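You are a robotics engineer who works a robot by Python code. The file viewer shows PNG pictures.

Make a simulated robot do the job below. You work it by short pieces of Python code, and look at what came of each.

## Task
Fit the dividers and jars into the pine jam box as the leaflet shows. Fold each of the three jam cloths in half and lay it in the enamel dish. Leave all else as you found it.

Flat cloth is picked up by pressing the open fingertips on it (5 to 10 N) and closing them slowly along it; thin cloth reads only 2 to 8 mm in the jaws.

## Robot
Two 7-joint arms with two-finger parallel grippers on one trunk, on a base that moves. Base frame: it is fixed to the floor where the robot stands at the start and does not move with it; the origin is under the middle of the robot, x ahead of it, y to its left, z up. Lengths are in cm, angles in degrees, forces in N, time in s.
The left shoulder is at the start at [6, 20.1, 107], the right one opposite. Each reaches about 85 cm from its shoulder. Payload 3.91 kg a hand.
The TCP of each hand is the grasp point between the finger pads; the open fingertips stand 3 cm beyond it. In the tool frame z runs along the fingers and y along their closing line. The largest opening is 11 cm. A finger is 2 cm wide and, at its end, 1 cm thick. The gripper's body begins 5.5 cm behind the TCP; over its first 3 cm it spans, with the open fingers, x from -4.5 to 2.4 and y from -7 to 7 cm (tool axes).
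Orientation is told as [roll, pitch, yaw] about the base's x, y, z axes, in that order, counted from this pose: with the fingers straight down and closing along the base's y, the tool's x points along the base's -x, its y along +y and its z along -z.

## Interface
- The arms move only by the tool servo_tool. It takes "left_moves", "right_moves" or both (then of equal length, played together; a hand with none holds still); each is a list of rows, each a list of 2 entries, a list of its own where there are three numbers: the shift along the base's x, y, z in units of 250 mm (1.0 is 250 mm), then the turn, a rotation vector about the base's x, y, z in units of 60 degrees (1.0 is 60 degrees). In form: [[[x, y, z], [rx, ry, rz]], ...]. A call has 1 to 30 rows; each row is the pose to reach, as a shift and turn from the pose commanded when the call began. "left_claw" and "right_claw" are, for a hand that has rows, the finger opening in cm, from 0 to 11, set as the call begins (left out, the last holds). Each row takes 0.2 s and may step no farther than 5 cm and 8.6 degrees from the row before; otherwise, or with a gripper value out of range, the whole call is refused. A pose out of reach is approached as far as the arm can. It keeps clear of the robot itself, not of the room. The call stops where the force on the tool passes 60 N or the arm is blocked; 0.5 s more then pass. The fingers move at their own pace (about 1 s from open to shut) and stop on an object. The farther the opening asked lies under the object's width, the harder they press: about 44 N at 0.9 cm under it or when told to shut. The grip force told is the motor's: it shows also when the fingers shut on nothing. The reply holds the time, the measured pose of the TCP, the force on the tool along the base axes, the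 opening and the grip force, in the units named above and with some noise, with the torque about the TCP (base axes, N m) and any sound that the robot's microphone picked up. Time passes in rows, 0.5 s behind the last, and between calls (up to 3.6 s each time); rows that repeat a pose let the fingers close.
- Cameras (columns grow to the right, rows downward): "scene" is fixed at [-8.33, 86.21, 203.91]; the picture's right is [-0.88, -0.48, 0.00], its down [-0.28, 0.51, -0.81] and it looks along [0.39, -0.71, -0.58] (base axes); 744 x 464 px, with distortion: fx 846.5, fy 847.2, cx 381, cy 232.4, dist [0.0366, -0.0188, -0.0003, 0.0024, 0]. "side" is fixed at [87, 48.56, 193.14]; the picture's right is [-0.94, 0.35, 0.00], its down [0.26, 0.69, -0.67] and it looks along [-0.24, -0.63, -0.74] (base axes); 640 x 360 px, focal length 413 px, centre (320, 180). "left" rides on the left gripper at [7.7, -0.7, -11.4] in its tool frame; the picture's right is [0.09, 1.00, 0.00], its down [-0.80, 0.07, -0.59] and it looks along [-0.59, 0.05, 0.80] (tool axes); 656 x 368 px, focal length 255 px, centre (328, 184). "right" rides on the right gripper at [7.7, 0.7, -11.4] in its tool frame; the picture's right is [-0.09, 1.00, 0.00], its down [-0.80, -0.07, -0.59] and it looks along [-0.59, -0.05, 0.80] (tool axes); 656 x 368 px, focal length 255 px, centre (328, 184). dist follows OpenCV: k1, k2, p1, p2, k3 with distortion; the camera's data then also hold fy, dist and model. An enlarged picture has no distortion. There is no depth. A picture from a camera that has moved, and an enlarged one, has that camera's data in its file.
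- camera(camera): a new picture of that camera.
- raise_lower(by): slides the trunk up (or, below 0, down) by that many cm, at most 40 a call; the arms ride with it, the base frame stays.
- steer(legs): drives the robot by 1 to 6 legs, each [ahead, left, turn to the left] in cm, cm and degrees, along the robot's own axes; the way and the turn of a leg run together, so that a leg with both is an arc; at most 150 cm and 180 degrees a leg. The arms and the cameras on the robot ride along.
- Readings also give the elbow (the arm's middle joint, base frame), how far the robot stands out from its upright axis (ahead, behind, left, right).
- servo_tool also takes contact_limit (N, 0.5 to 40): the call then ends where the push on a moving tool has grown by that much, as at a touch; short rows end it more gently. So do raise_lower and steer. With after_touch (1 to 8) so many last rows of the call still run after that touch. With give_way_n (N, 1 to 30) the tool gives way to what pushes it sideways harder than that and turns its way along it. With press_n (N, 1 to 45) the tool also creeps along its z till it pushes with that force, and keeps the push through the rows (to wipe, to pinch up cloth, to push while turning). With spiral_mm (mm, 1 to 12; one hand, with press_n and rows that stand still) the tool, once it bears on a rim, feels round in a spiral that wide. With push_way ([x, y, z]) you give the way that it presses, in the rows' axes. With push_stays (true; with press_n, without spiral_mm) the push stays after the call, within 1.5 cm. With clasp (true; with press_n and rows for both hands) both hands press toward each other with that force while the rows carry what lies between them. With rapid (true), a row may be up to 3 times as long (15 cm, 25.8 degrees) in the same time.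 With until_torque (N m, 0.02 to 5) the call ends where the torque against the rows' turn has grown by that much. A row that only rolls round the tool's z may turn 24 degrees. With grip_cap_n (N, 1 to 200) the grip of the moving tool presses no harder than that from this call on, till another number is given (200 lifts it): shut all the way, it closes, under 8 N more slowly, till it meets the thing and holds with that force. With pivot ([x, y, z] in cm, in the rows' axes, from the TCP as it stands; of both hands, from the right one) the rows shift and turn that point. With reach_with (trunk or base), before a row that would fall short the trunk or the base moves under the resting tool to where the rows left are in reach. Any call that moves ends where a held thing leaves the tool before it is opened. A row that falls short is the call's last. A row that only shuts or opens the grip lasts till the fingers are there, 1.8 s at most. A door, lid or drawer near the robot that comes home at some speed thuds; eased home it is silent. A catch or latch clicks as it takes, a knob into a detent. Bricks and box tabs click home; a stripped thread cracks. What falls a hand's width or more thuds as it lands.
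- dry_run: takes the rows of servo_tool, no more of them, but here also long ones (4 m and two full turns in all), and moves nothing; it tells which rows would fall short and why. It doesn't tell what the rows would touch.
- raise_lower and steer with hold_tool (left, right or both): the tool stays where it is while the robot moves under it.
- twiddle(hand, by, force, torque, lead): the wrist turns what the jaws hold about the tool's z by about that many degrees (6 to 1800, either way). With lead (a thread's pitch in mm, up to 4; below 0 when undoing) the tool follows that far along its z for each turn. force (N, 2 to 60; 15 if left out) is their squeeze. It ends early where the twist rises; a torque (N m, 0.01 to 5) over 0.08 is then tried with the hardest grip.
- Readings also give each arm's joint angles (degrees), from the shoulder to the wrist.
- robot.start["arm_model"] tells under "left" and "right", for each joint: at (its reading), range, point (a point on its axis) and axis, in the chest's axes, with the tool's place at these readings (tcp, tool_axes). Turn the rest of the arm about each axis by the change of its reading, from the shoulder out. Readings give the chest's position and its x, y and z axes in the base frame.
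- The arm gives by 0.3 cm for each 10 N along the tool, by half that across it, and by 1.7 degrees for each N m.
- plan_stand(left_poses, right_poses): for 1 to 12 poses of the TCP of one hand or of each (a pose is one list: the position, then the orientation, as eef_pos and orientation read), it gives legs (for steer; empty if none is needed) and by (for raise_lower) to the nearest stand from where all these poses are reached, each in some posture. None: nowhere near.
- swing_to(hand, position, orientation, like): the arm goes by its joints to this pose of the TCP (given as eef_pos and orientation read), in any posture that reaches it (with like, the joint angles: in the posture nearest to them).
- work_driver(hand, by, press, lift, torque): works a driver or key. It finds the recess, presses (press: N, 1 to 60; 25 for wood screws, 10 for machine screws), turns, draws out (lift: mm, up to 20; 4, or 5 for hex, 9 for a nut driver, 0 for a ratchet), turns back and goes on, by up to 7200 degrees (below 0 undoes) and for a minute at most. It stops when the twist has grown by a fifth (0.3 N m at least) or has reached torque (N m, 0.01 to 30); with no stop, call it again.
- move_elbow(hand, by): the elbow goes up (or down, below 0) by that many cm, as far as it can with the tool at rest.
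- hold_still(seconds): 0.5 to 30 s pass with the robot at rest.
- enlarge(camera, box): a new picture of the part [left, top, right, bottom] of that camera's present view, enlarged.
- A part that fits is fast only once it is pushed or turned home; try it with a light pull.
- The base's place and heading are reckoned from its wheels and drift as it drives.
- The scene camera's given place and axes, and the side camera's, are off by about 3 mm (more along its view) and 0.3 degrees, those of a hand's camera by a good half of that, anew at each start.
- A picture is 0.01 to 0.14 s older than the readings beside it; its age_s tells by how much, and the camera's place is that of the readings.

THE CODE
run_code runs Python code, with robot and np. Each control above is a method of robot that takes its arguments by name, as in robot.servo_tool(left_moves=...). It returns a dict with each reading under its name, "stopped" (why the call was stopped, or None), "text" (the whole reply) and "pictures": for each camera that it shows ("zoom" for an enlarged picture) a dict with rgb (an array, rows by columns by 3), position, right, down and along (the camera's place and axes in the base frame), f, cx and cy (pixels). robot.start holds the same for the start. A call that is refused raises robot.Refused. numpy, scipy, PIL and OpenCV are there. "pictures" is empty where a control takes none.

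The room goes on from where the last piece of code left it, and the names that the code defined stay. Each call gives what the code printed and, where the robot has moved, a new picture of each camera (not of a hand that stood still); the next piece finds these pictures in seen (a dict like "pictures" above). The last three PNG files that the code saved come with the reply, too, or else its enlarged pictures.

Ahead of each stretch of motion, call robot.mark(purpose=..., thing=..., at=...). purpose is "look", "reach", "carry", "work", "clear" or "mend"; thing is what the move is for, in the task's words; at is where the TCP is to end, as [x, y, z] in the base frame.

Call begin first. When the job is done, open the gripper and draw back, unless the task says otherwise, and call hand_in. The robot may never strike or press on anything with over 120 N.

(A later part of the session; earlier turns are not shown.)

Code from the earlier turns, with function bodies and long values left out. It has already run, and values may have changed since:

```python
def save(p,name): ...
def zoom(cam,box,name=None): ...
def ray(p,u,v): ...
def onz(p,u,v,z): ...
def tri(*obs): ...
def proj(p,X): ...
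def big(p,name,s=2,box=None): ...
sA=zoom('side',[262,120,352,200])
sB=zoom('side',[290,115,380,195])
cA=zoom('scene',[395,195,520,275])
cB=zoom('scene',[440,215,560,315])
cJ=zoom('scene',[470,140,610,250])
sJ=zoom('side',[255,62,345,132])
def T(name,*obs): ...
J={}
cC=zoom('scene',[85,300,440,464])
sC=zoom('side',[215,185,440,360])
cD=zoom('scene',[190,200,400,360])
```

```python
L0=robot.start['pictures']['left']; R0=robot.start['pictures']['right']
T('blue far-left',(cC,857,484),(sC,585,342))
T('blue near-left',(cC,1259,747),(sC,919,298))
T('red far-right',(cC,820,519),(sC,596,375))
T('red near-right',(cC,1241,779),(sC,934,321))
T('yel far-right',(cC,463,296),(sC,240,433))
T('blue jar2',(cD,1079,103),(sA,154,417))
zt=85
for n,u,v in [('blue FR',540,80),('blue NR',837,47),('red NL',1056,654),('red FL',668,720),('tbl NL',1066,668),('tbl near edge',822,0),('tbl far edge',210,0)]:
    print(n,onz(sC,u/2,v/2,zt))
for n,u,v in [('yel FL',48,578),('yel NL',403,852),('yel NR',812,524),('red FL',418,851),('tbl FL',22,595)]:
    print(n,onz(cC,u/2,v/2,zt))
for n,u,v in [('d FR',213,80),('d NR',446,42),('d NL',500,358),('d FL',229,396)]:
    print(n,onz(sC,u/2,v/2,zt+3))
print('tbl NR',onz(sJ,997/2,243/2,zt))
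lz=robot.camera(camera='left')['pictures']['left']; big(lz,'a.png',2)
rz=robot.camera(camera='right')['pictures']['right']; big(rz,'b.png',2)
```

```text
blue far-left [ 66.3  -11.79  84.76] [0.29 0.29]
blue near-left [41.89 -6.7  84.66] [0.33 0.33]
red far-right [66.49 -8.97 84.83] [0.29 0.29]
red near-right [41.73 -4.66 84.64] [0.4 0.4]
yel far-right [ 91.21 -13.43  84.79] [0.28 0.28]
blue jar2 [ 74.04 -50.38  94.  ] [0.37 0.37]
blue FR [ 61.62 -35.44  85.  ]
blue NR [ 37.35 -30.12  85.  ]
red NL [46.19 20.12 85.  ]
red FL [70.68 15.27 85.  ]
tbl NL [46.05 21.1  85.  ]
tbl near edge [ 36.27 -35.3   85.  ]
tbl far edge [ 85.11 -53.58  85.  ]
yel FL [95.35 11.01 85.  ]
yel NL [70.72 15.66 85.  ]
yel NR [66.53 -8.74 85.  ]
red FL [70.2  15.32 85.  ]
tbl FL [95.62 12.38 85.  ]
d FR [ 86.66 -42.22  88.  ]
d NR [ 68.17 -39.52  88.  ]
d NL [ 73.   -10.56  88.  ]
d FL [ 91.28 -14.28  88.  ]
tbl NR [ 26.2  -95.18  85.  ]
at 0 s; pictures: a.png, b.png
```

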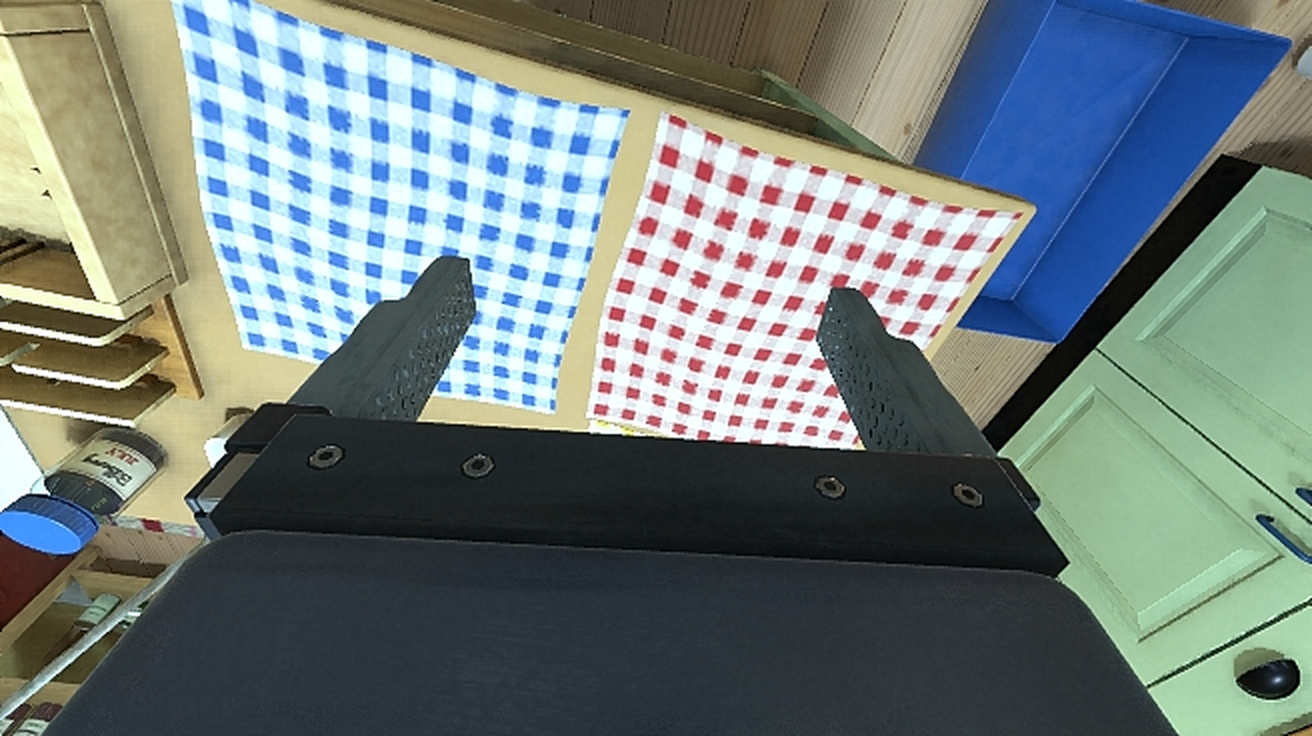

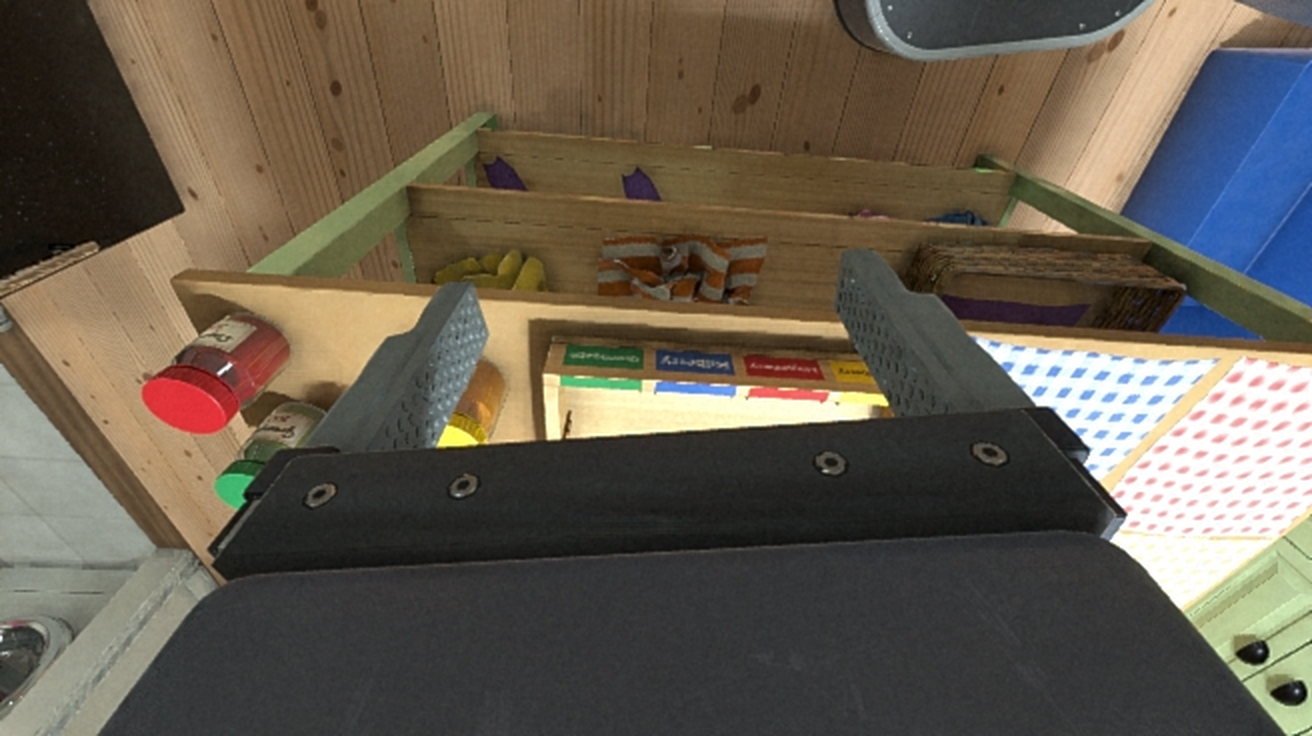

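```python
S0=robot.start['pictures']['side']; C0=robot.start['pictures']['scene']
th=np.radians(-9.7); U=np.array([np.cos(th),np.sin(th),0]); V=np.array([-np.sin(th),np.cos(th),0]); Z=np.array([0,0,1.])
def uv(X): X=np.array(X); return np.array([X@U,X@V,X[2]])
def xy(u,v,z): return u*U+v*V+z*Z
sR=zoom('side',[380,150,640,360]); big(sR,'a.png',2)
for z in (10,20,25,30,35):
    print(z,'right cam base',onz(rz,915/2,58/2,z),onz(rz,1100/2,40/2,z),'side',onz(sC,985/2,425/2,z),onz(sC,1090/2,700/2,z))
print('fridge',onz(S0,357,120,0),onz(S0,268,90,0), onz(rz,183/2,212/2,0))
print('blue bin',[onz(lz,u/2,v/2,z) for u,v,z in [(1290,40,25),(1060,342,25),(1185,40,0),(1015,298,0)]])
print('leaflet bottom',uv(onz(sA,290/2,392/2,84.8)),uv(onz(sJ,240/2,350/2,84.8)))
X,e=tri((C0,347,122),(S0,214,112));print(uv(X),e)
X,e=tri((C0,453,64),(S0,215,45));print(uv(X),e)
X,e=tri((C0,320,32),(S0,165,57));print('rack',uv(X),e)
X,e=tri((C0,102,132),(S0,146,219));print('rack',uv(X),e)
cR=zoom('scene',[480,250,744,464]); big(cR,'b.png',1.5)
```

```text
10 right cam base [24.82 -8.11 10.  ] [24.92 25.5  10.  ] side [ 11.88 -25.97  10.  ] [17.02  5.85 10.  ]
20 right cam base [ 23.54 -12.38  20.  ] [23.63 18.23 20.  ] side [ 15.98 -21.9   20.  ] [20.84  8.18 20.  ]
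25 right cam base [ 22.91 -14.52  25.  ] [22.99 14.6  25.  ] side [ 18.03 -19.87  25.  ] [22.75  9.35 25.  ]
30 right cam base [ 22.27 -16.65  30.  ] [22.35 10.96 30.  ] side [ 20.08 -17.83  30.  ] [24.66 10.51 30.  ]
35 right cam base [ 21.63 -18.79  35.  ] [21.71  7.33 35.  ] side [ 22.13 -15.8   35.  ] [26.57 11.68 35.  ]
fridge [ -20.82 -162.61    0.  ] [  29.98 -221.12    0.  ] [  43.22 -174.04    0.  ]
blue bin [array([34.03, 91.53, 25.  ]), array([90.09, 87.13, 25.  ]), array([35.13, 97.44,  0.  ]), array([92.42, 92.94,  0.  ])]
leaflet bottom [ 76.27 -46.25  84.8 ] [ 74.95 -88.12  84.8 ]
[ 91.05 -46.87 111.14] [0.5933511890468892, 0.5933511890469031]
[ 89.96 -88.29 111.15] [0.4886403244509278, 0.4886403244508835]
rack [101.51 -50.67 129.24] [0.24724845051577715, 0.2472484505157349]
rack [101.54   8.66 129.19] [0.18996055269525244, 0.18996055269526205]
at 0 s; pictures: a.png, b.png
```

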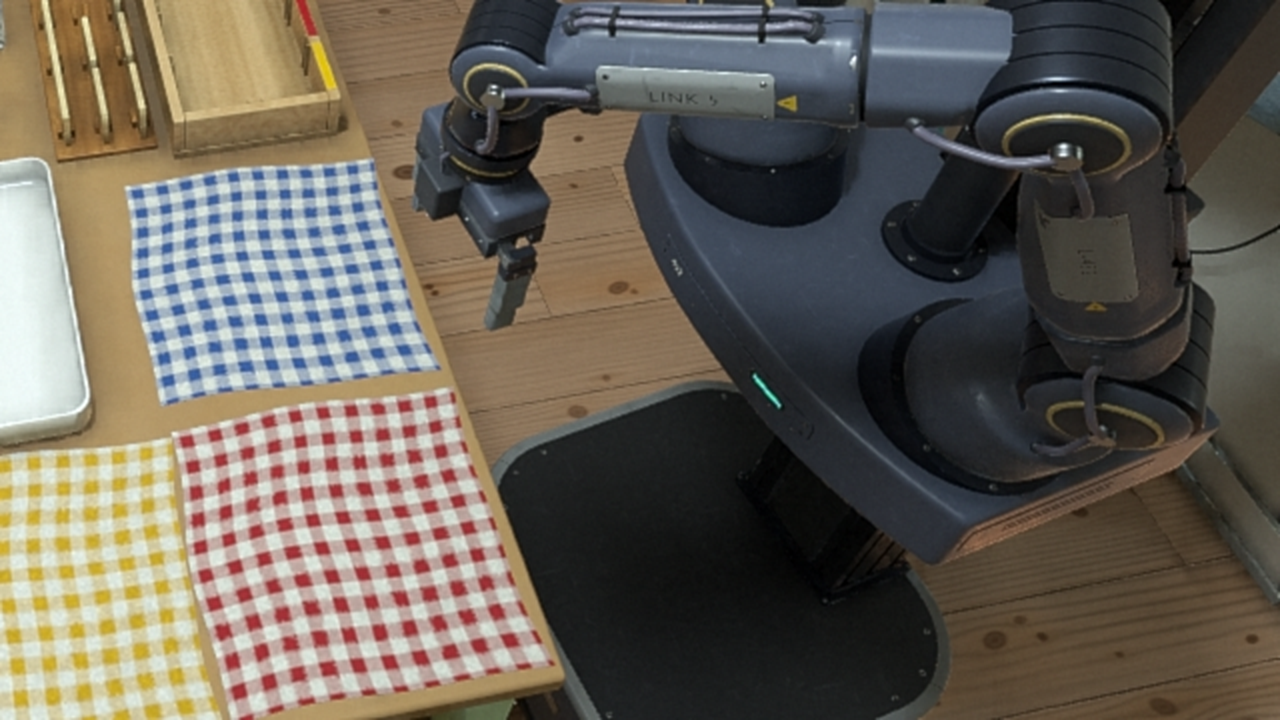

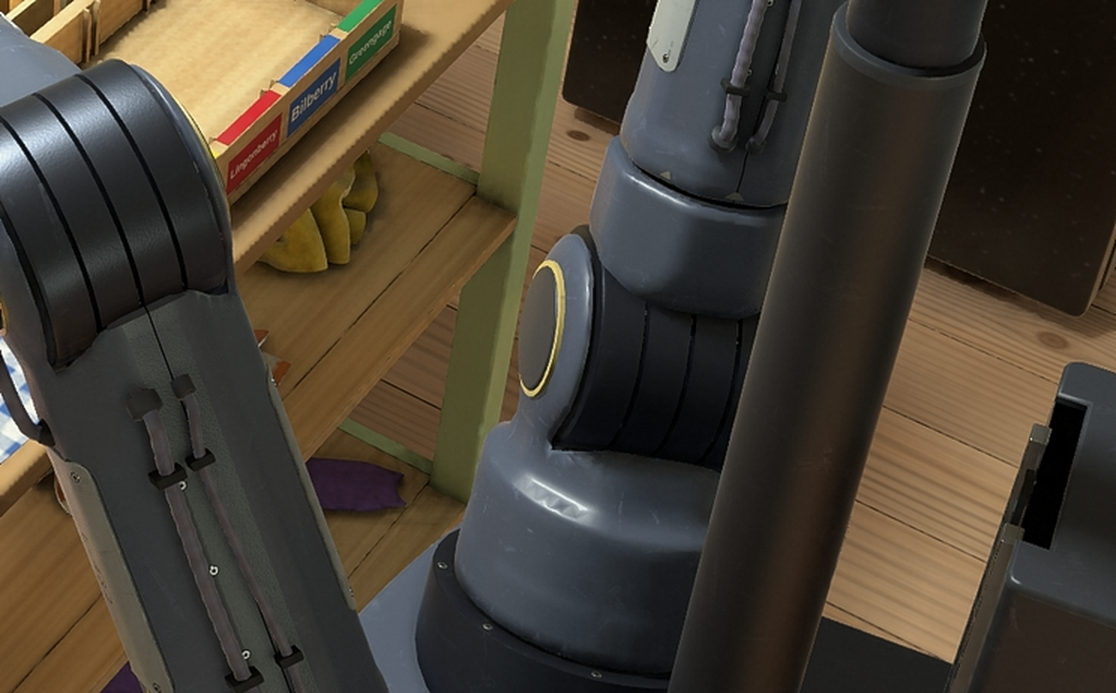

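```python
for z in (85,90,95):
    print(z,[onz(sR,u/2,v/2,z) for u,v in [(625,160),(690,320),(780,440),(935,565)]])
for z in (60,75,85,90):
    print('board',z,[onz(S0,u,v,z) for u,v in [(522,42),(524,85),(560,140),(600,150)]])
sW=zoom('side',[400,0,640,200]); big(sW,'a.png',2)
from scipy.spatial.transform import Rotation as Rot, Slerp
R0m=np.diag([-1.,1,-1])
def ori2R(o): return Rot.from_euler('xyz',o,degrees=True)
def pose(u,v,z,yaw,pitch=0): return list(xy(u,v,z))+[0,pitch,yaw-9.7]
print(robot.plan_stand(right_poses=[pose(67.3,-84,95,45),pose(67.3,-84,106,45),pose(71.5,-45,91,90),pose(49,-32,95,45),pose(47,-85,95,45)])['text'])
print(robot.plan_stand(right_poses=[pose(67.3,-84,95,45),pose(81.4,-37.2,95,0),pose(71.5,-45,91,90),pose(49,-32,95,45),pose(47,-85,95,45)])['text'])
```

```text
85 [array([ 13.83, -21.2 ,  85.  ]), array([18.68, -2.79, 85.  ]), array([18.5, 10.2, 85. ]), array([13.76, 23.8 , 85.  ])]
90 [array([ 17.21, -17.98,  90.  ]), array([21.84, -0.41, 90.  ]), array([21.67, 11.98, 90.  ]), array([17.15, 24.94, 90.  ])]
95 [array([ 20.59, -14.75,  95.  ]), array([25.  ,  1.96, 95.  ]), array([24.83, 13.75, 95.  ]), array([20.54, 26.09, 95.  ])]
board 60 [array([-115.44, -130.68,   60.  ]), array([-85.99, -92.31,  60.  ]), array([-72.25, -49.28,  60.  ]), array([-84.79, -37.18,  60.  ])]
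board 75 [array([ -92.63, -110.48,   75.  ]), array([-66.5 , -76.44,  75.  ]), array([-54.31, -38.26,  75.  ]), array([-65.43, -27.52,  75.  ])]
board 85 [array([-77.43, -97.02,  85.  ]), array([-53.5 , -65.86,  85.  ]), array([-42.35, -30.91,  85.  ]), array([-52.53, -21.08,  85.  ])]
board 90 [array([-69.82, -90.29,  90.  ]), array([-47.01, -60.57,  90.  ]), array([-36.37, -27.24,  90.  ]), array([-46.08, -17.86,  90.  ])]
legs: [[0.0, -45.0, 0.0], [0.0, 0.0, 30.0]]
by: 0.0
legs: [[7.5, -30.0, 0.0], [0.0, 0.0, 15.0]]
by: 0.0
at 0 s; pictures: scene, side, a.png
```

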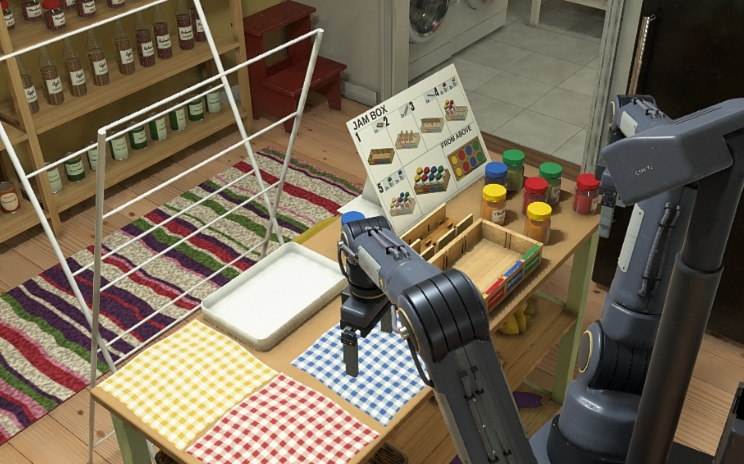

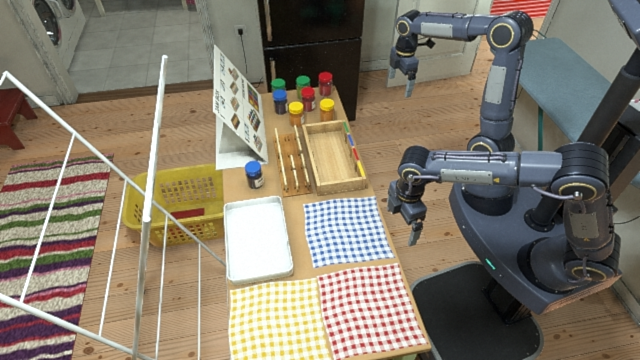

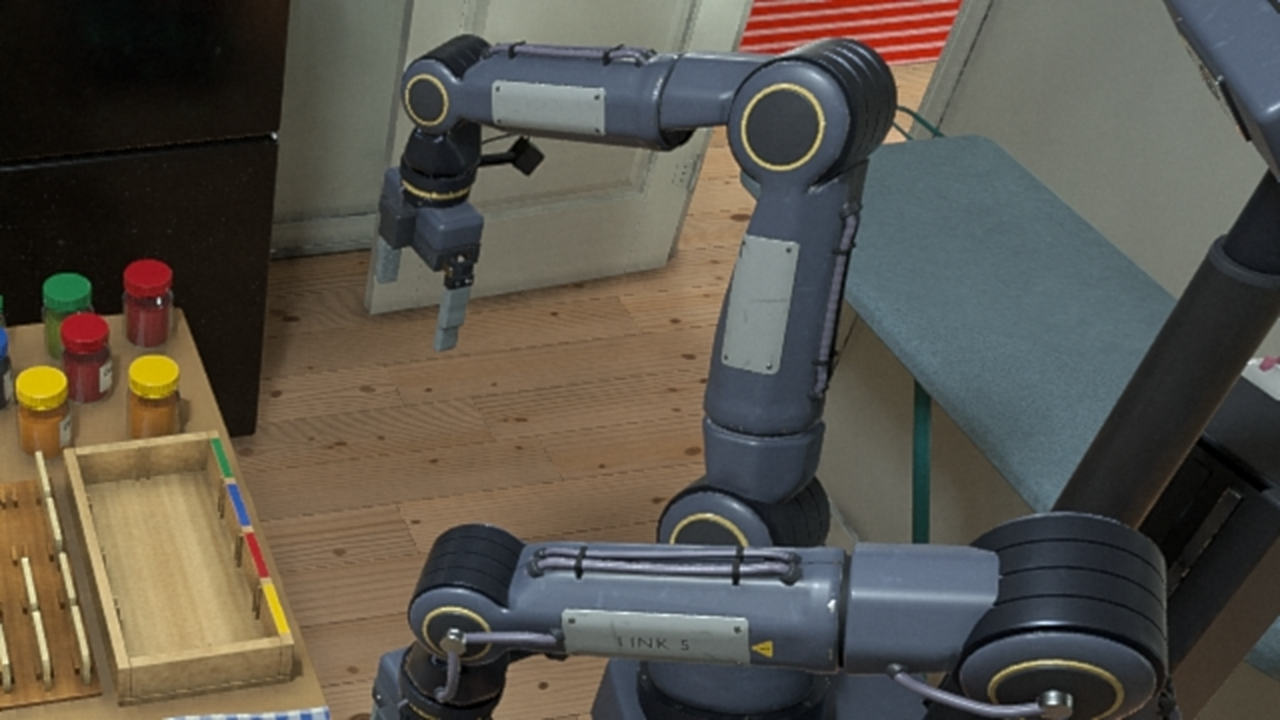

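```python
def leg_to(u,v,head,cur):
    tgt=xy(u,v,0)[:2]; d=tgt-np.array(cur[:2]); turn=head-cur[2]
    a=np.radians(cur[2]+turn/2); t=np.radians(turn)
    k=1 if abs(t)<1e-6 else (t/2)/np.sin(t/2)
    return [float(k*(np.cos(a)*d[0]+np.sin(a)*d[1])),float(k*(-np.sin(a)*d[0]+np.cos(a)*d[1])),float(turn)]
lg=leg_to(12.5,-34,-9.7,robot.start['robot x, y, heading']); print(lg)
robot.mark(purpose='reach',thing='dividers and pine jam box',at=list(xy(12.5+18.2,-34-56.8,110.7)))
last=robot.steer(legs=[lg]); print(last['text'])
```

```text
[9.6723436903641, -35.1310583349124, -10.0]
time: 2.7
left_eef_pos: [49.18, -48.7, 106.27]
left_orientation: [0.1, 0.1, -10.2]
left_force: [-0.3, 0.2, 0.1]
left_moment: [-0.04, -0.04, -0.01]
left_opening: 11.0
left_grip_force: 0.2
left_joint angles: [-42.3, 40.7, -5.6, 79.8, -12.7, 72.6, 42.8]
left_elbow: [31.2, -24.8, 136.2]
right_eef_pos: [14.55, -94.77, 110.7]
right_orientation: [0.1, 0.1, -10.1]
right_force: [-0.3, -0.1, 0.0]
right_moment: [0.0, -0.04, -0.01]
right_opening: 11.0
right_grip_force: 0.1
right_joint angles: [64.6, -4.2, -0.3, 91.2, -8.7, 74.9, -64.0]
right_elbow: [6.2, -65.6, 139.5]
trunk travel left (down, up): [-51.4, 7.6]
robot x, y, heading: [6.57, -35.76, -10.2]
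stands out: [50.0, 29.0, 30.0, 64.0]
chest position: [6.67, -35.81, 107.02]
chest axes: [[0.9844, -0.1759, -0.0013], [0.1759, 0.9844, 0.0016], [0.001, -0.0018, 1.0]]
at 3 s; pictures: scene, right, left, side
```

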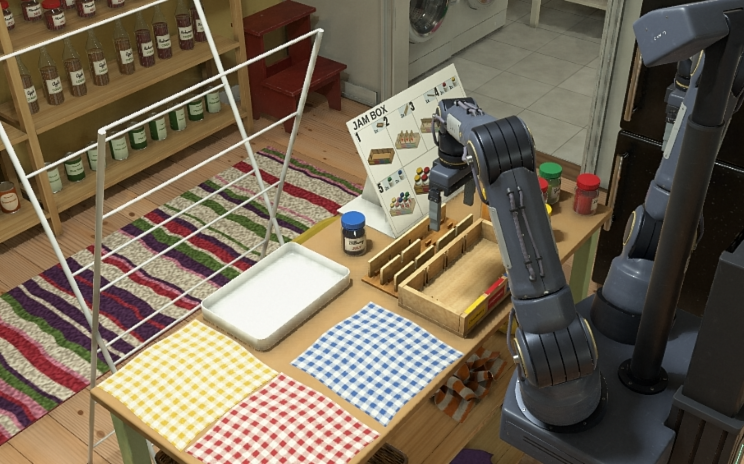

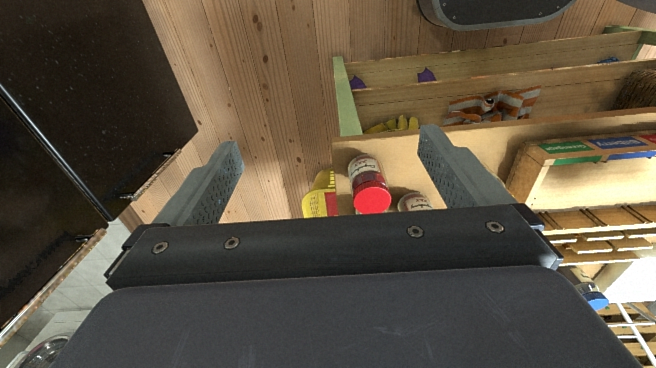

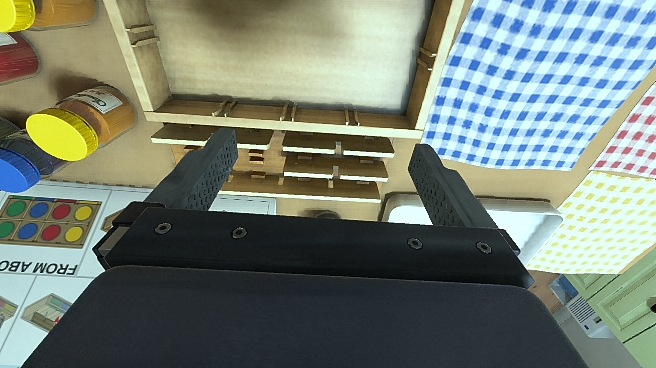

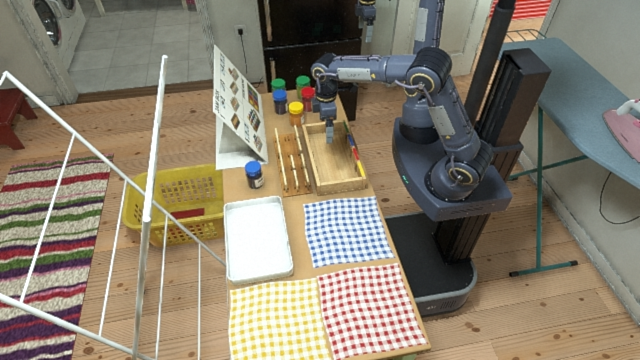

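```python
l1=zoom('left',[110,80,310,200]); big(l1,'a.png',2)
l2=zoom('left',[260,85,460,205]); big(l2,'b.png',2)
c1=zoom('scene',[360,205,520,345]); big(c1,'c.png',2)
l3=zoom('left',[95,0,235,120]); l4=zoom('left',[360,0,500,140])
print({k:v for k,v in l1.items() if k!='rgb'})
```

```text
{'position': array([ 41.47, -48.08, 117.68]), 'right': array([0.09, 1.  , 0.  ]), 'down': array([ 0.8 , -0.07,  0.59]), 'along': array([ 0.59, -0.05, -0.81]), 'f': 782.3, 'cx': 689.9, 'cy': 318.9, 'age_s': 0.035}
at 3 s; pictures: a.png, b.png, c.png
```

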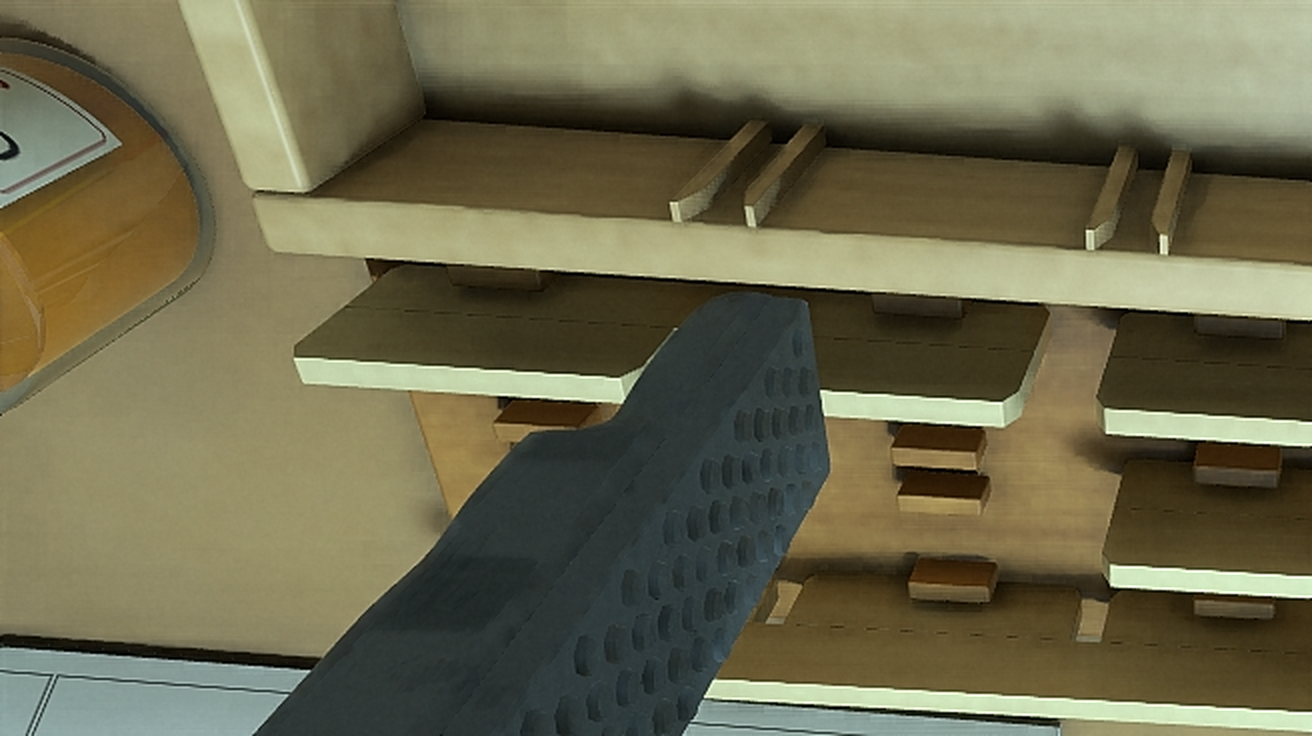

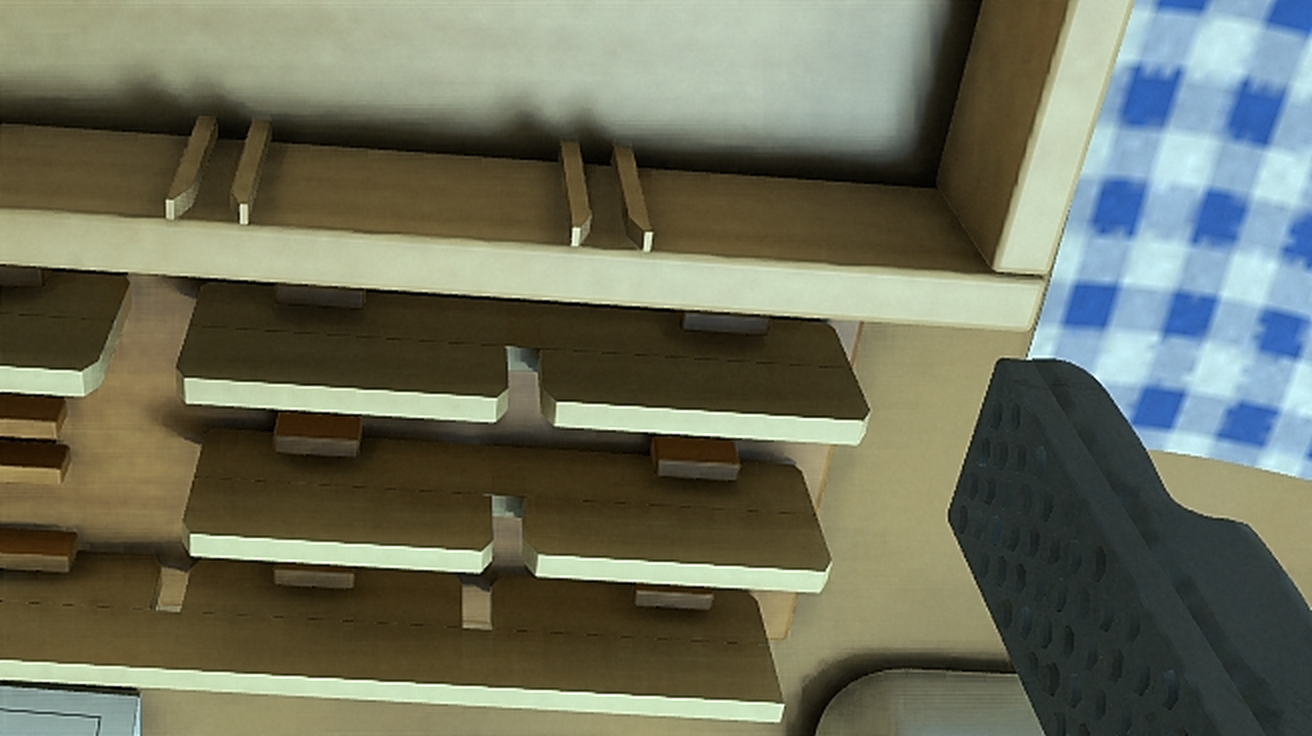

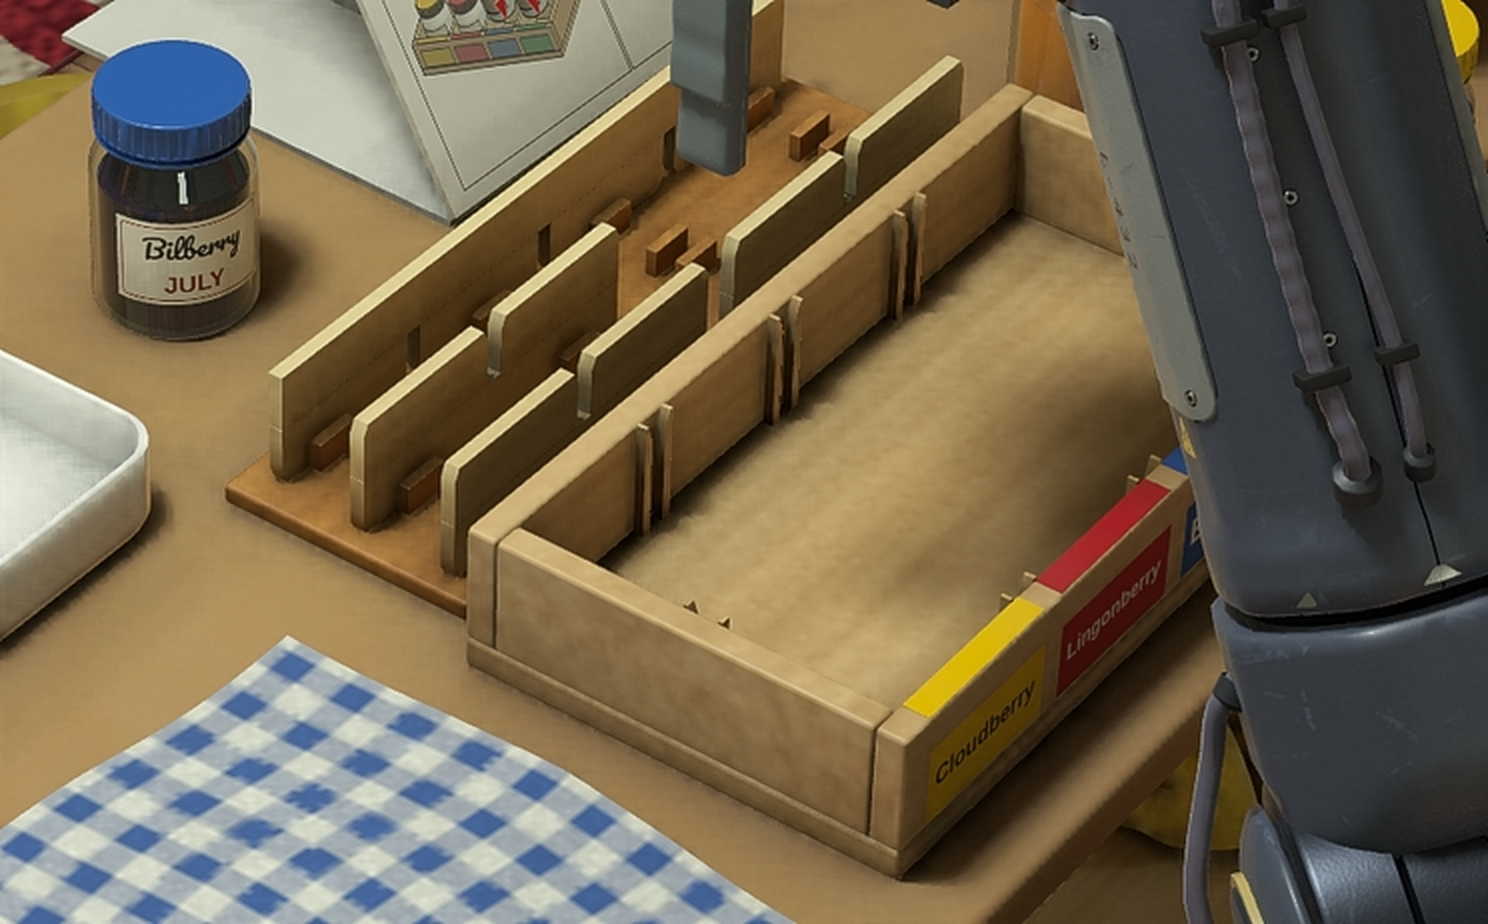

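```python
def T2(name,*obs):
    X,e=tri(*[(p,u/2,v/2) for p,u,v in obs]); print(name,uv(X),np.round(e,2)); return X
T2('rib g1a',(l1,675,211),(c1,920,197))
T2('rib g1b',(l1,750,216),(c1,899,214))
T2('rib g2a',(l2,170,209),(c1,796,299))
T2('rib g2b',(l2,243,213),(c1,774,318))
T2('rib g3a',(l2,575,236),(c1,666,408))
T2('rib g3b',(l2,648,241),(c1,644,428))
T2('floor corner',(l1,425,118),(c1,1017,208))
T2('S1 R',(l1,299,371),(c1,953,59),(sA,533,49))
T2('S1 L',(l1,1004,414),(c1,733,237),(sA,584,267))
T2('S2 R',(l2,186,391),(c1,698,267),(sA,592,303))
T2('S2 L',(l2,862,432),(c1,452,464),(sA,650,552))
T2('S3 R',(l2,190,545),(c1,607,226),(sA,499,316))
T2('S3 L',(l2,825,581),(c1,361,420),(sA,551,566))
T2('Long L',(l2,782,713),(c1,276,375),(sA,449,581))
for n,p,u,v,z in [('g1a',l1,675,211,90.3),('g1b',l1,750,216,90.3),('g2a',l2,170,209,90.3),('g2b',l2,243,213,90.3),('g3a',l2,575,236,90.3),('g3b',l2,648,241,90.3),('S1R',l1,299,371,90.1),('S1L',l1,1004,414,90.1),('S2R',l2,186,391,90.1),('S2L',l2,862,432,90.1),('S3R',l2,190,545,90.1),('S3L',l2,825,581,90.1),('LL',l2,782,713,90.1)]:
    print(n,uv(onz(p,u/2,v/2,z)))
big(l3,'a.png',2);big(l4,'b.png',2)
s1=zoom('side',[290,50,370,150]); big(s1,'c.png',2)
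```

```text
rib g1a [ 60.01 -51.94  90.97] [0.19 0.19]
rib g1b [ 59.99 -50.63  91.  ] [0.18 0.18]
rib g2a [ 60.11 -44.69  90.74] [0.13 0.13]
rib g2b [ 60.1  -43.38  90.71] [0.13 0.13]
rib g3a [ 60.18 -37.33  90.51] [0.11 0.11]
rib g3b [ 60.14 -35.99  90.53] [0.14 0.14]
floor corner [ 60.05 -58.34  86.86] [0.36 0.36]
S1 R [ 64.   -59.85  90.41] [0.19 0.44 0.46]
S1 L [ 64.04 -46.44  90.14] [0.22 0.35 0.5 ]
S2 R [ 64.07 -44.44  90.02] [0.26 0.33 0.51]
S2 L [ 64.1  -30.78  89.87] [0.22 0.29 0.46]
S3 R [ 67.84 -44.41  90.03] [0.23 0.33 0.53]
S3 L [ 67.84 -30.73  89.91] [0.19 0.29 0.44]
Long L [ 71.66 -30.89  89.82] [0.21 0.35 0.51]
g1a [ 60.48 -52.18  90.3 ]
g1b [ 60.47 -50.85  90.3 ]
g2a [ 60.44 -44.73  90.3 ]
g2b [ 60.41 -43.4   90.3 ]
g3a [ 60.38 -37.28  90.3 ]
g3b [ 60.38 -35.92  90.3 ]
S1R [ 64.39 -60.13  90.1 ]
S1L [ 64.28 -46.57  90.1 ]
S2R [ 64.3  -44.56  90.1 ]
S2L [ 64.18 -30.95  90.1 ]
S3R [ 67.99 -44.57  90.1 ]
S3L [ 67.89 -30.9   90.1 ]
LL [ 71.64 -31.08  90.1 ]
at 3 s; pictures: a.png, b.png, c.png
```

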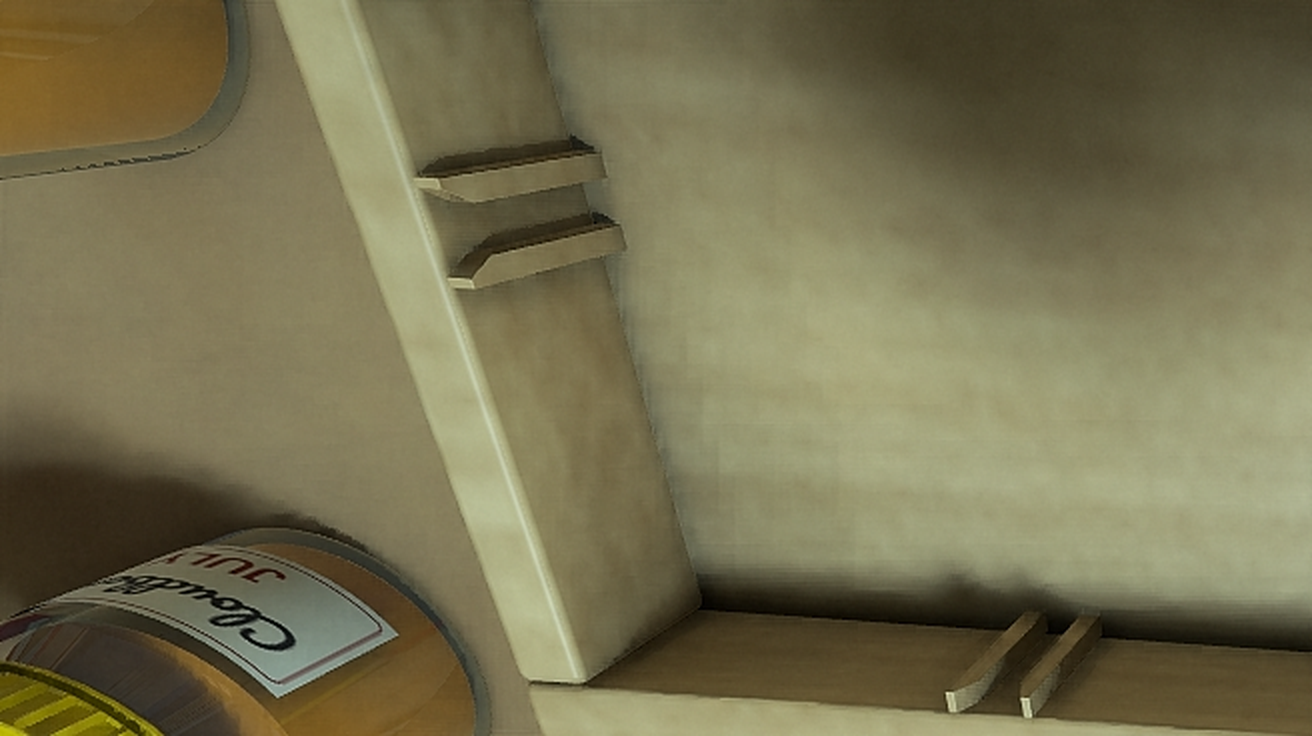

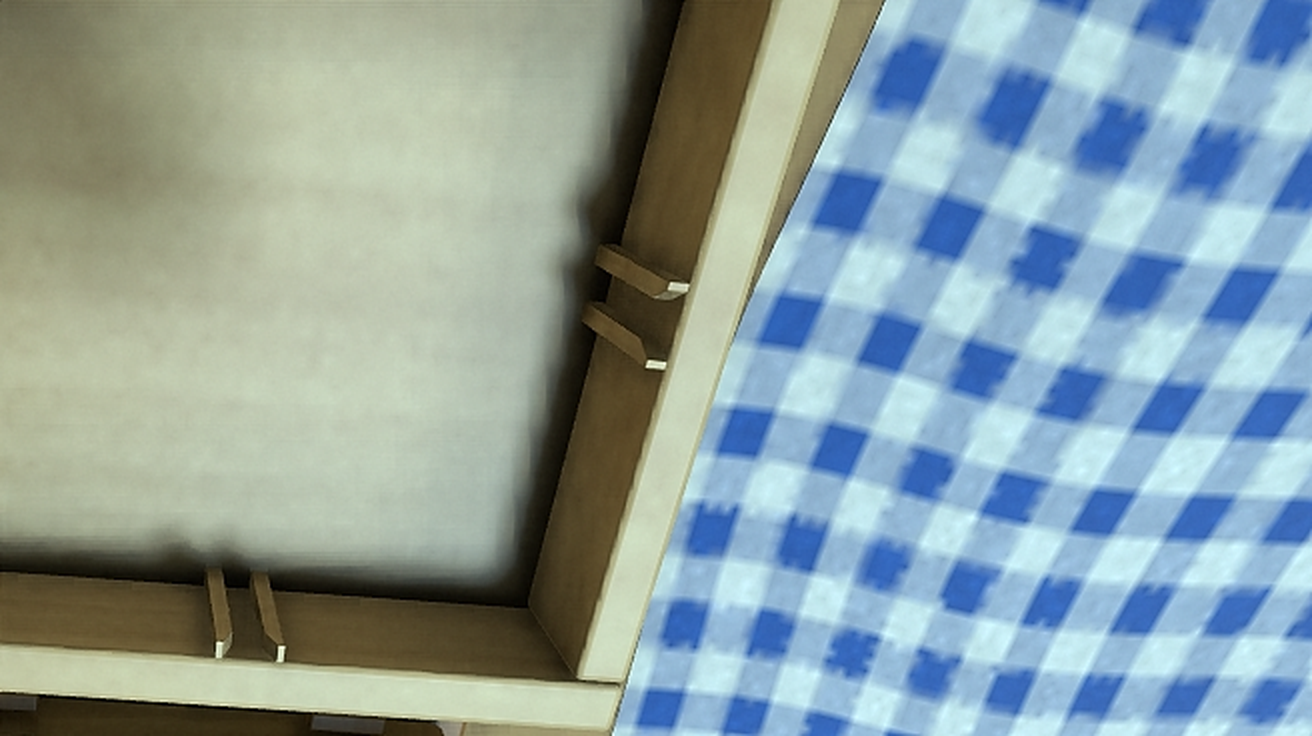

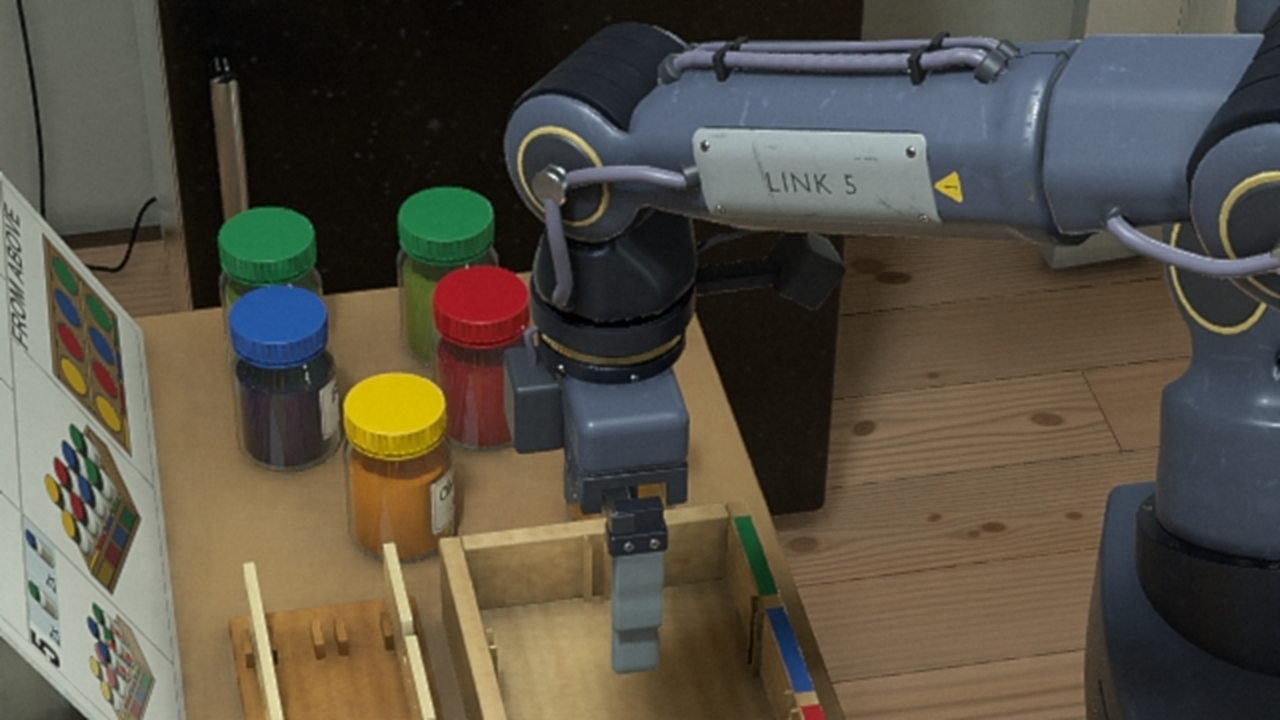

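```python
def toolR(o): return ori2R(o).as_matrix()@R0m
def intool(p,u,v,pos,o,axis,val):
    oo,d=ray(p,u,v); R=toolR(o); oo=R.T@(oo-np.array(pos)); d=R.T@d
    return oo+d*(val-oo[axis])/d[axis]
P=last['left_eef_pos'];O=last['left_orientation']
for u,v in [(775,296),(722,298),(680,325),(612,418),(520,440),(440,540),(370,605),(260,732),(450,732),(620,500)]:
    print((u,v),intool(l1,u/2,v/2,P,O,0,1.0))
for u,v in [(805,300),(828,470),(690,732)]:
    print('inner',(u,v),intool(l1,u/2,v/2,P,O,1,-5.5))
for u,v in [(1035,360),(1075,362),(1115,395),(1170,500),(1245,523),(1311,610),(1255,732)]:
    print((u,v),intool(l2,u/2,v/2,P,O,0,1.0))
for u,v in [(998,360),(948,515),(1043,732)]:
    print('inner',(u,v),intool(l2,u/2,v/2,P,O,1,5.5))
for n,p,u,v,z in [('eR1',l3,428,183,90.3),('eR2',l3,461,283,90.3),('eL1',l4,678,287,90.3),('eL2',l4,656,365,90.3),('inner corner R',l3,585,682,90.4),('inner corner L',l4,580,679,90.4),('outer far',l1,640,278,90.4),('outer far',l2,700,312,90.4),('floorR',l3,701,607,85.8),('floorL',l4,528,607,85.8)]:
    print(n,uv(onz(p,u/2,v/2,z)))
```

```text
(775, 296) [ 1.   -5.92  2.56]
(722, 298) [ 1.   -6.37  2.42]
(680, 325) [ 1.   -6.54  1.8 ]
(612, 418) [ 1.   -6.47  0.05]
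(520, 440) [ 1.   -7.02 -0.4 ]
(440, 540) [ 1.   -6.96 -1.86]
(370, 605) [ 1.   -7.03 -2.69]
(260, 732) [ 1.   -7.01 -4.03]
(450, 732) [ 1.   -5.93 -3.92]
(620, 500) [ 1.   -5.95 -1.17]
inner (805, 300) [ 1.18 -5.5   2.16]
inner (828, 470) [-0.64 -5.5   2.14]
inner (690, 732) [-0.74 -5.5  -1.8 ]
(1035, 360) [1.   5.6  2.55]
(1075, 362) [1.   6.02 2.57]
(1115, 395) [1.   6.2  1.92]
(1170, 500) [1.   6.03 0.02]
(1245, 523) [ 1.    6.58 -0.26]
(1311, 610) [ 1.    6.6  -1.51]
(1255, 732) [ 1.    5.48 -3.08]
inner (998, 360) [0.67 5.5  3.16]
inner (948, 515) [-1.24  5.5   3.15]
inner (1043, 732) [-1.32  5.5  -0.42]
eR1 [ 52.89 -58.49  90.3 ]
eR2 [ 54.23 -58.49  90.3 ]
eL1 [ 52.7  -29.68  90.3 ]
eL2 [ 54.05 -29.66  90.3 ]
inner corner R [ 60.57 -58.57  90.4 ]
inner corner L [ 60.42 -29.34  90.4 ]
outer far [ 61.79 -53.02  90.4 ]
outer far [ 61.68 -34.73  90.4 ]
floorR [ 60.74 -58.79  85.8 ]
floorL [ 60.58 -29.29  85.8 ]
at 3 s; pictures: none, as the robot has not moved
```

```python
def cur(hand):
    return np.array(last[hand+'_eef_pos'],float), ori2R(last[hand+'_orientation'])
def Rq(yaw=0,tilt=0,tdir=0):
    # yaw relative to the table; tilt: fingers lean toward direction tdir (deg from table's u)
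    a=np.radians(tdir-9.7); ax=np.array([np.sin(a),-np.cos(a),0])
    return Rot.from_rotvec(ax*np.radians(tilt))*Rot.from_euler('z',yaw-9.7,degrees=True)
def dense(hand,wps,start=None):
    p0,r0=start if start else cur(hand)
    pts=[np.zeros(6)];rad=[0]
    for w in wps:
        p=np.array(w[0],float); r=w[1] if w[1] is not None else None
        rv=(r*r0.inv()).as_rotvec(degrees=True) if r is not None else pts[-1][3:]
        pts.append(np.r_[p-p0,rv]); rad.append(w[2] if len(w)>2 else 3.)
    out=[pts[0]]
    for i in range(1,len(pts)):
        a,b=pts[i-1],pts[i]
        if i<len(pts)-1 and rad[i]>0:
            c=pts[i+1]; la=max(np.linalg.norm((b-a)[:3]),1e-6); lc=max(np.linalg.norm((c-b)[:3]),1e-6)
            fa=min(rad[i]/la,0.5 if i>1 else 0.9); fc=min(rad[i]/lc,0.5 if i<len(pts)-2 else 0.9)
            s=b+(a-b)*fa; e=b+(c-b)*fc; q=out[-1]
            out+= [q+(s-q)*t for t in np.linspace(0,1,30)[1:]]
            out+= [(1-t)**2*s+2*t*(1-t)*b+t*t*e for t in np.linspace(0,1,30)[1:]]
        else:
            q=out[-1]; out+=[q+(b-q)*t for t in np.linspace(0,1,30)[1:]]
    return np.array(out)
def cost(D,v,w):
    d=np.diff(D,axis=0)
    return np.r_[0,np.cumsum(np.maximum(np.linalg.norm(d[:,:3],axis=1)/v,np.linalg.norm(d[:,3:],axis=1)/w)+1e-9)]
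def ease(N,r0=2.,r1=2.5):
    t=np.linspace(0,N,N*20+1); vel=np.minimum(1,np.minimum(t/max(r0,1e-6),(N-t)/max(r1,1e-6))); s=np.r_[0,np.cumsum((vel[1:]+vel[:-1])/2)]
    return (s/s[-1])[20::20]
def sample(D,s,N):
    e=ease(N)*s[-1]
    Q=np.stack([np.interp(e,s,D[:,k]) for k in range(6)],1)
    return [[list(map(float,q[:3]/25)),list(map(float,q[3:]/60))] for q in Q]
def plan(left=None,right=None,v=4.2,w=8.0,N=None):
    Ds={h:dense(h,wp) for h,wp in (('left',left),('right',right)) if wp}
    ss={h:cost(D,v,w) for h,D in Ds.items()}
    n=max(int(np.ceil(max(s[-1] for s in ss.values())+2.3)),N or 0)
    return {h+'_moves':sample(Ds[h],ss[h],n) for h in Ds}
def show(r,hands=('right',)):
    s=f"t={r['time']} stopped={r['stopped']}"
    for h in hands:
        o=r[h+'_orientation']
        s+=f"\n {h}: uvz={uv(r[h+'_eef_pos'])} ori={o} F={r[h+'_force']} M={r[h+'_moment']} open={r[h+'_opening']} grip={r[h+'_grip_force']} q={r[h+'_joint angles']}"
    extra=[l for l in r['text'].split('\n') if not l.startswith(('time','left_','right_','trunk travel','robot x','stands out','chest '))]
    print(s,extra)
def go(left=None,right=None,v=4.2,w=8.0,N=None,**kw):
    global last
    m=plan(left,right,v,w,N)
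    last=robot.servo_tool(**m,**kw)
    show(last,[h for h,x in (('left',left),('right',right)) if x]); return last
LW=[(xy(48,-4,107),Rq(-90))]
RW=[(xy(62,-57,104),Rq(85),6),(xy(64.3,-53.2,98),Rq(90))]
m=plan(LW,RW); print(len(m['right_moves']))
print(robot.dry_run(**m)['text'])
```

```text
16
every row is in reach
at 3 s; pictures: scene, side
```

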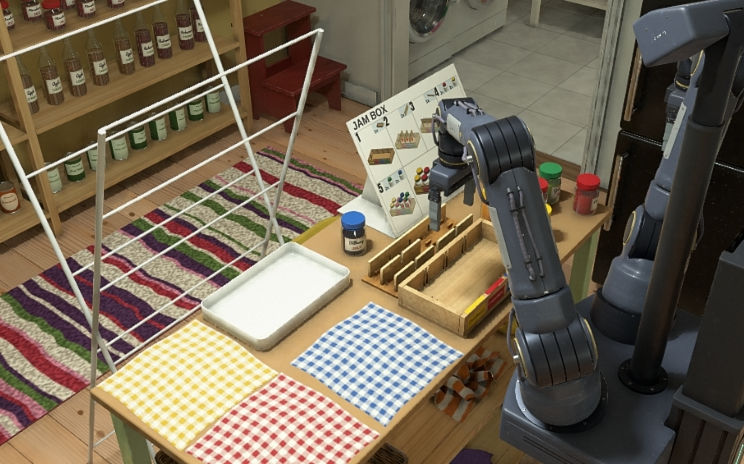

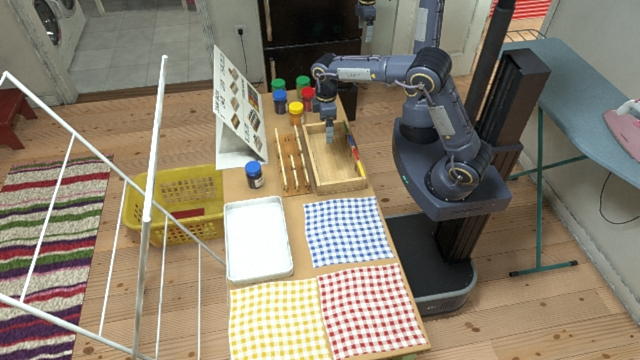

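```python
rf1=zoom('right',[150,120,300,260]); rf2=zoom('right',[390,105,540,245]); rf3=zoom('right',[500,120,656,260]); rfpose=(last['right_eef_pos'],last['right_orientation'])
robot.mark(purpose='reach',thing='first short divider',at=list(xy(64.3,-53.2,98)))
go(LW,RW,right_claw=2.0,left_claw=6.0)
r1=zoom('right',[215,0,445,200]); big(r1,'a.png',2)
r1f=robot.camera(camera='right')['pictures']['right']; big(r1f,'b.png',2)
```

```text
t=7.0 stopped=None
 left: uvz=[ 47.94  -3.92 107.08] ori=[-0.3, -0.2, -99.6] F=[0.0, 0.2, 0.1] M=[-0.03, 0.0, -0.01] open=6.03 grip=0.1 q=[-3.9, 0.0, -8.9, 110.4, -21.3, 69.3, -86.9]
 right: uvz=[ 64.15 -53.09  98.15] ori=[0.2, -0.1, 80.2] F=[-0.1, 0.0, -0.1] M=[-0.01, -0.01, 0.01] open=1.96 grip=0.1 q=[15.1, 39.8, 33.2, 87.0, -43.2, 69.9, -58.2] ["left joints allow a turn about the tool's z of: [80.0, -260.0]", "right joints allow a turn about the tool's z of: [300.0, -120.0]"]
at 7 s; pictures: scene, right, left, side, a.png, b.png
```

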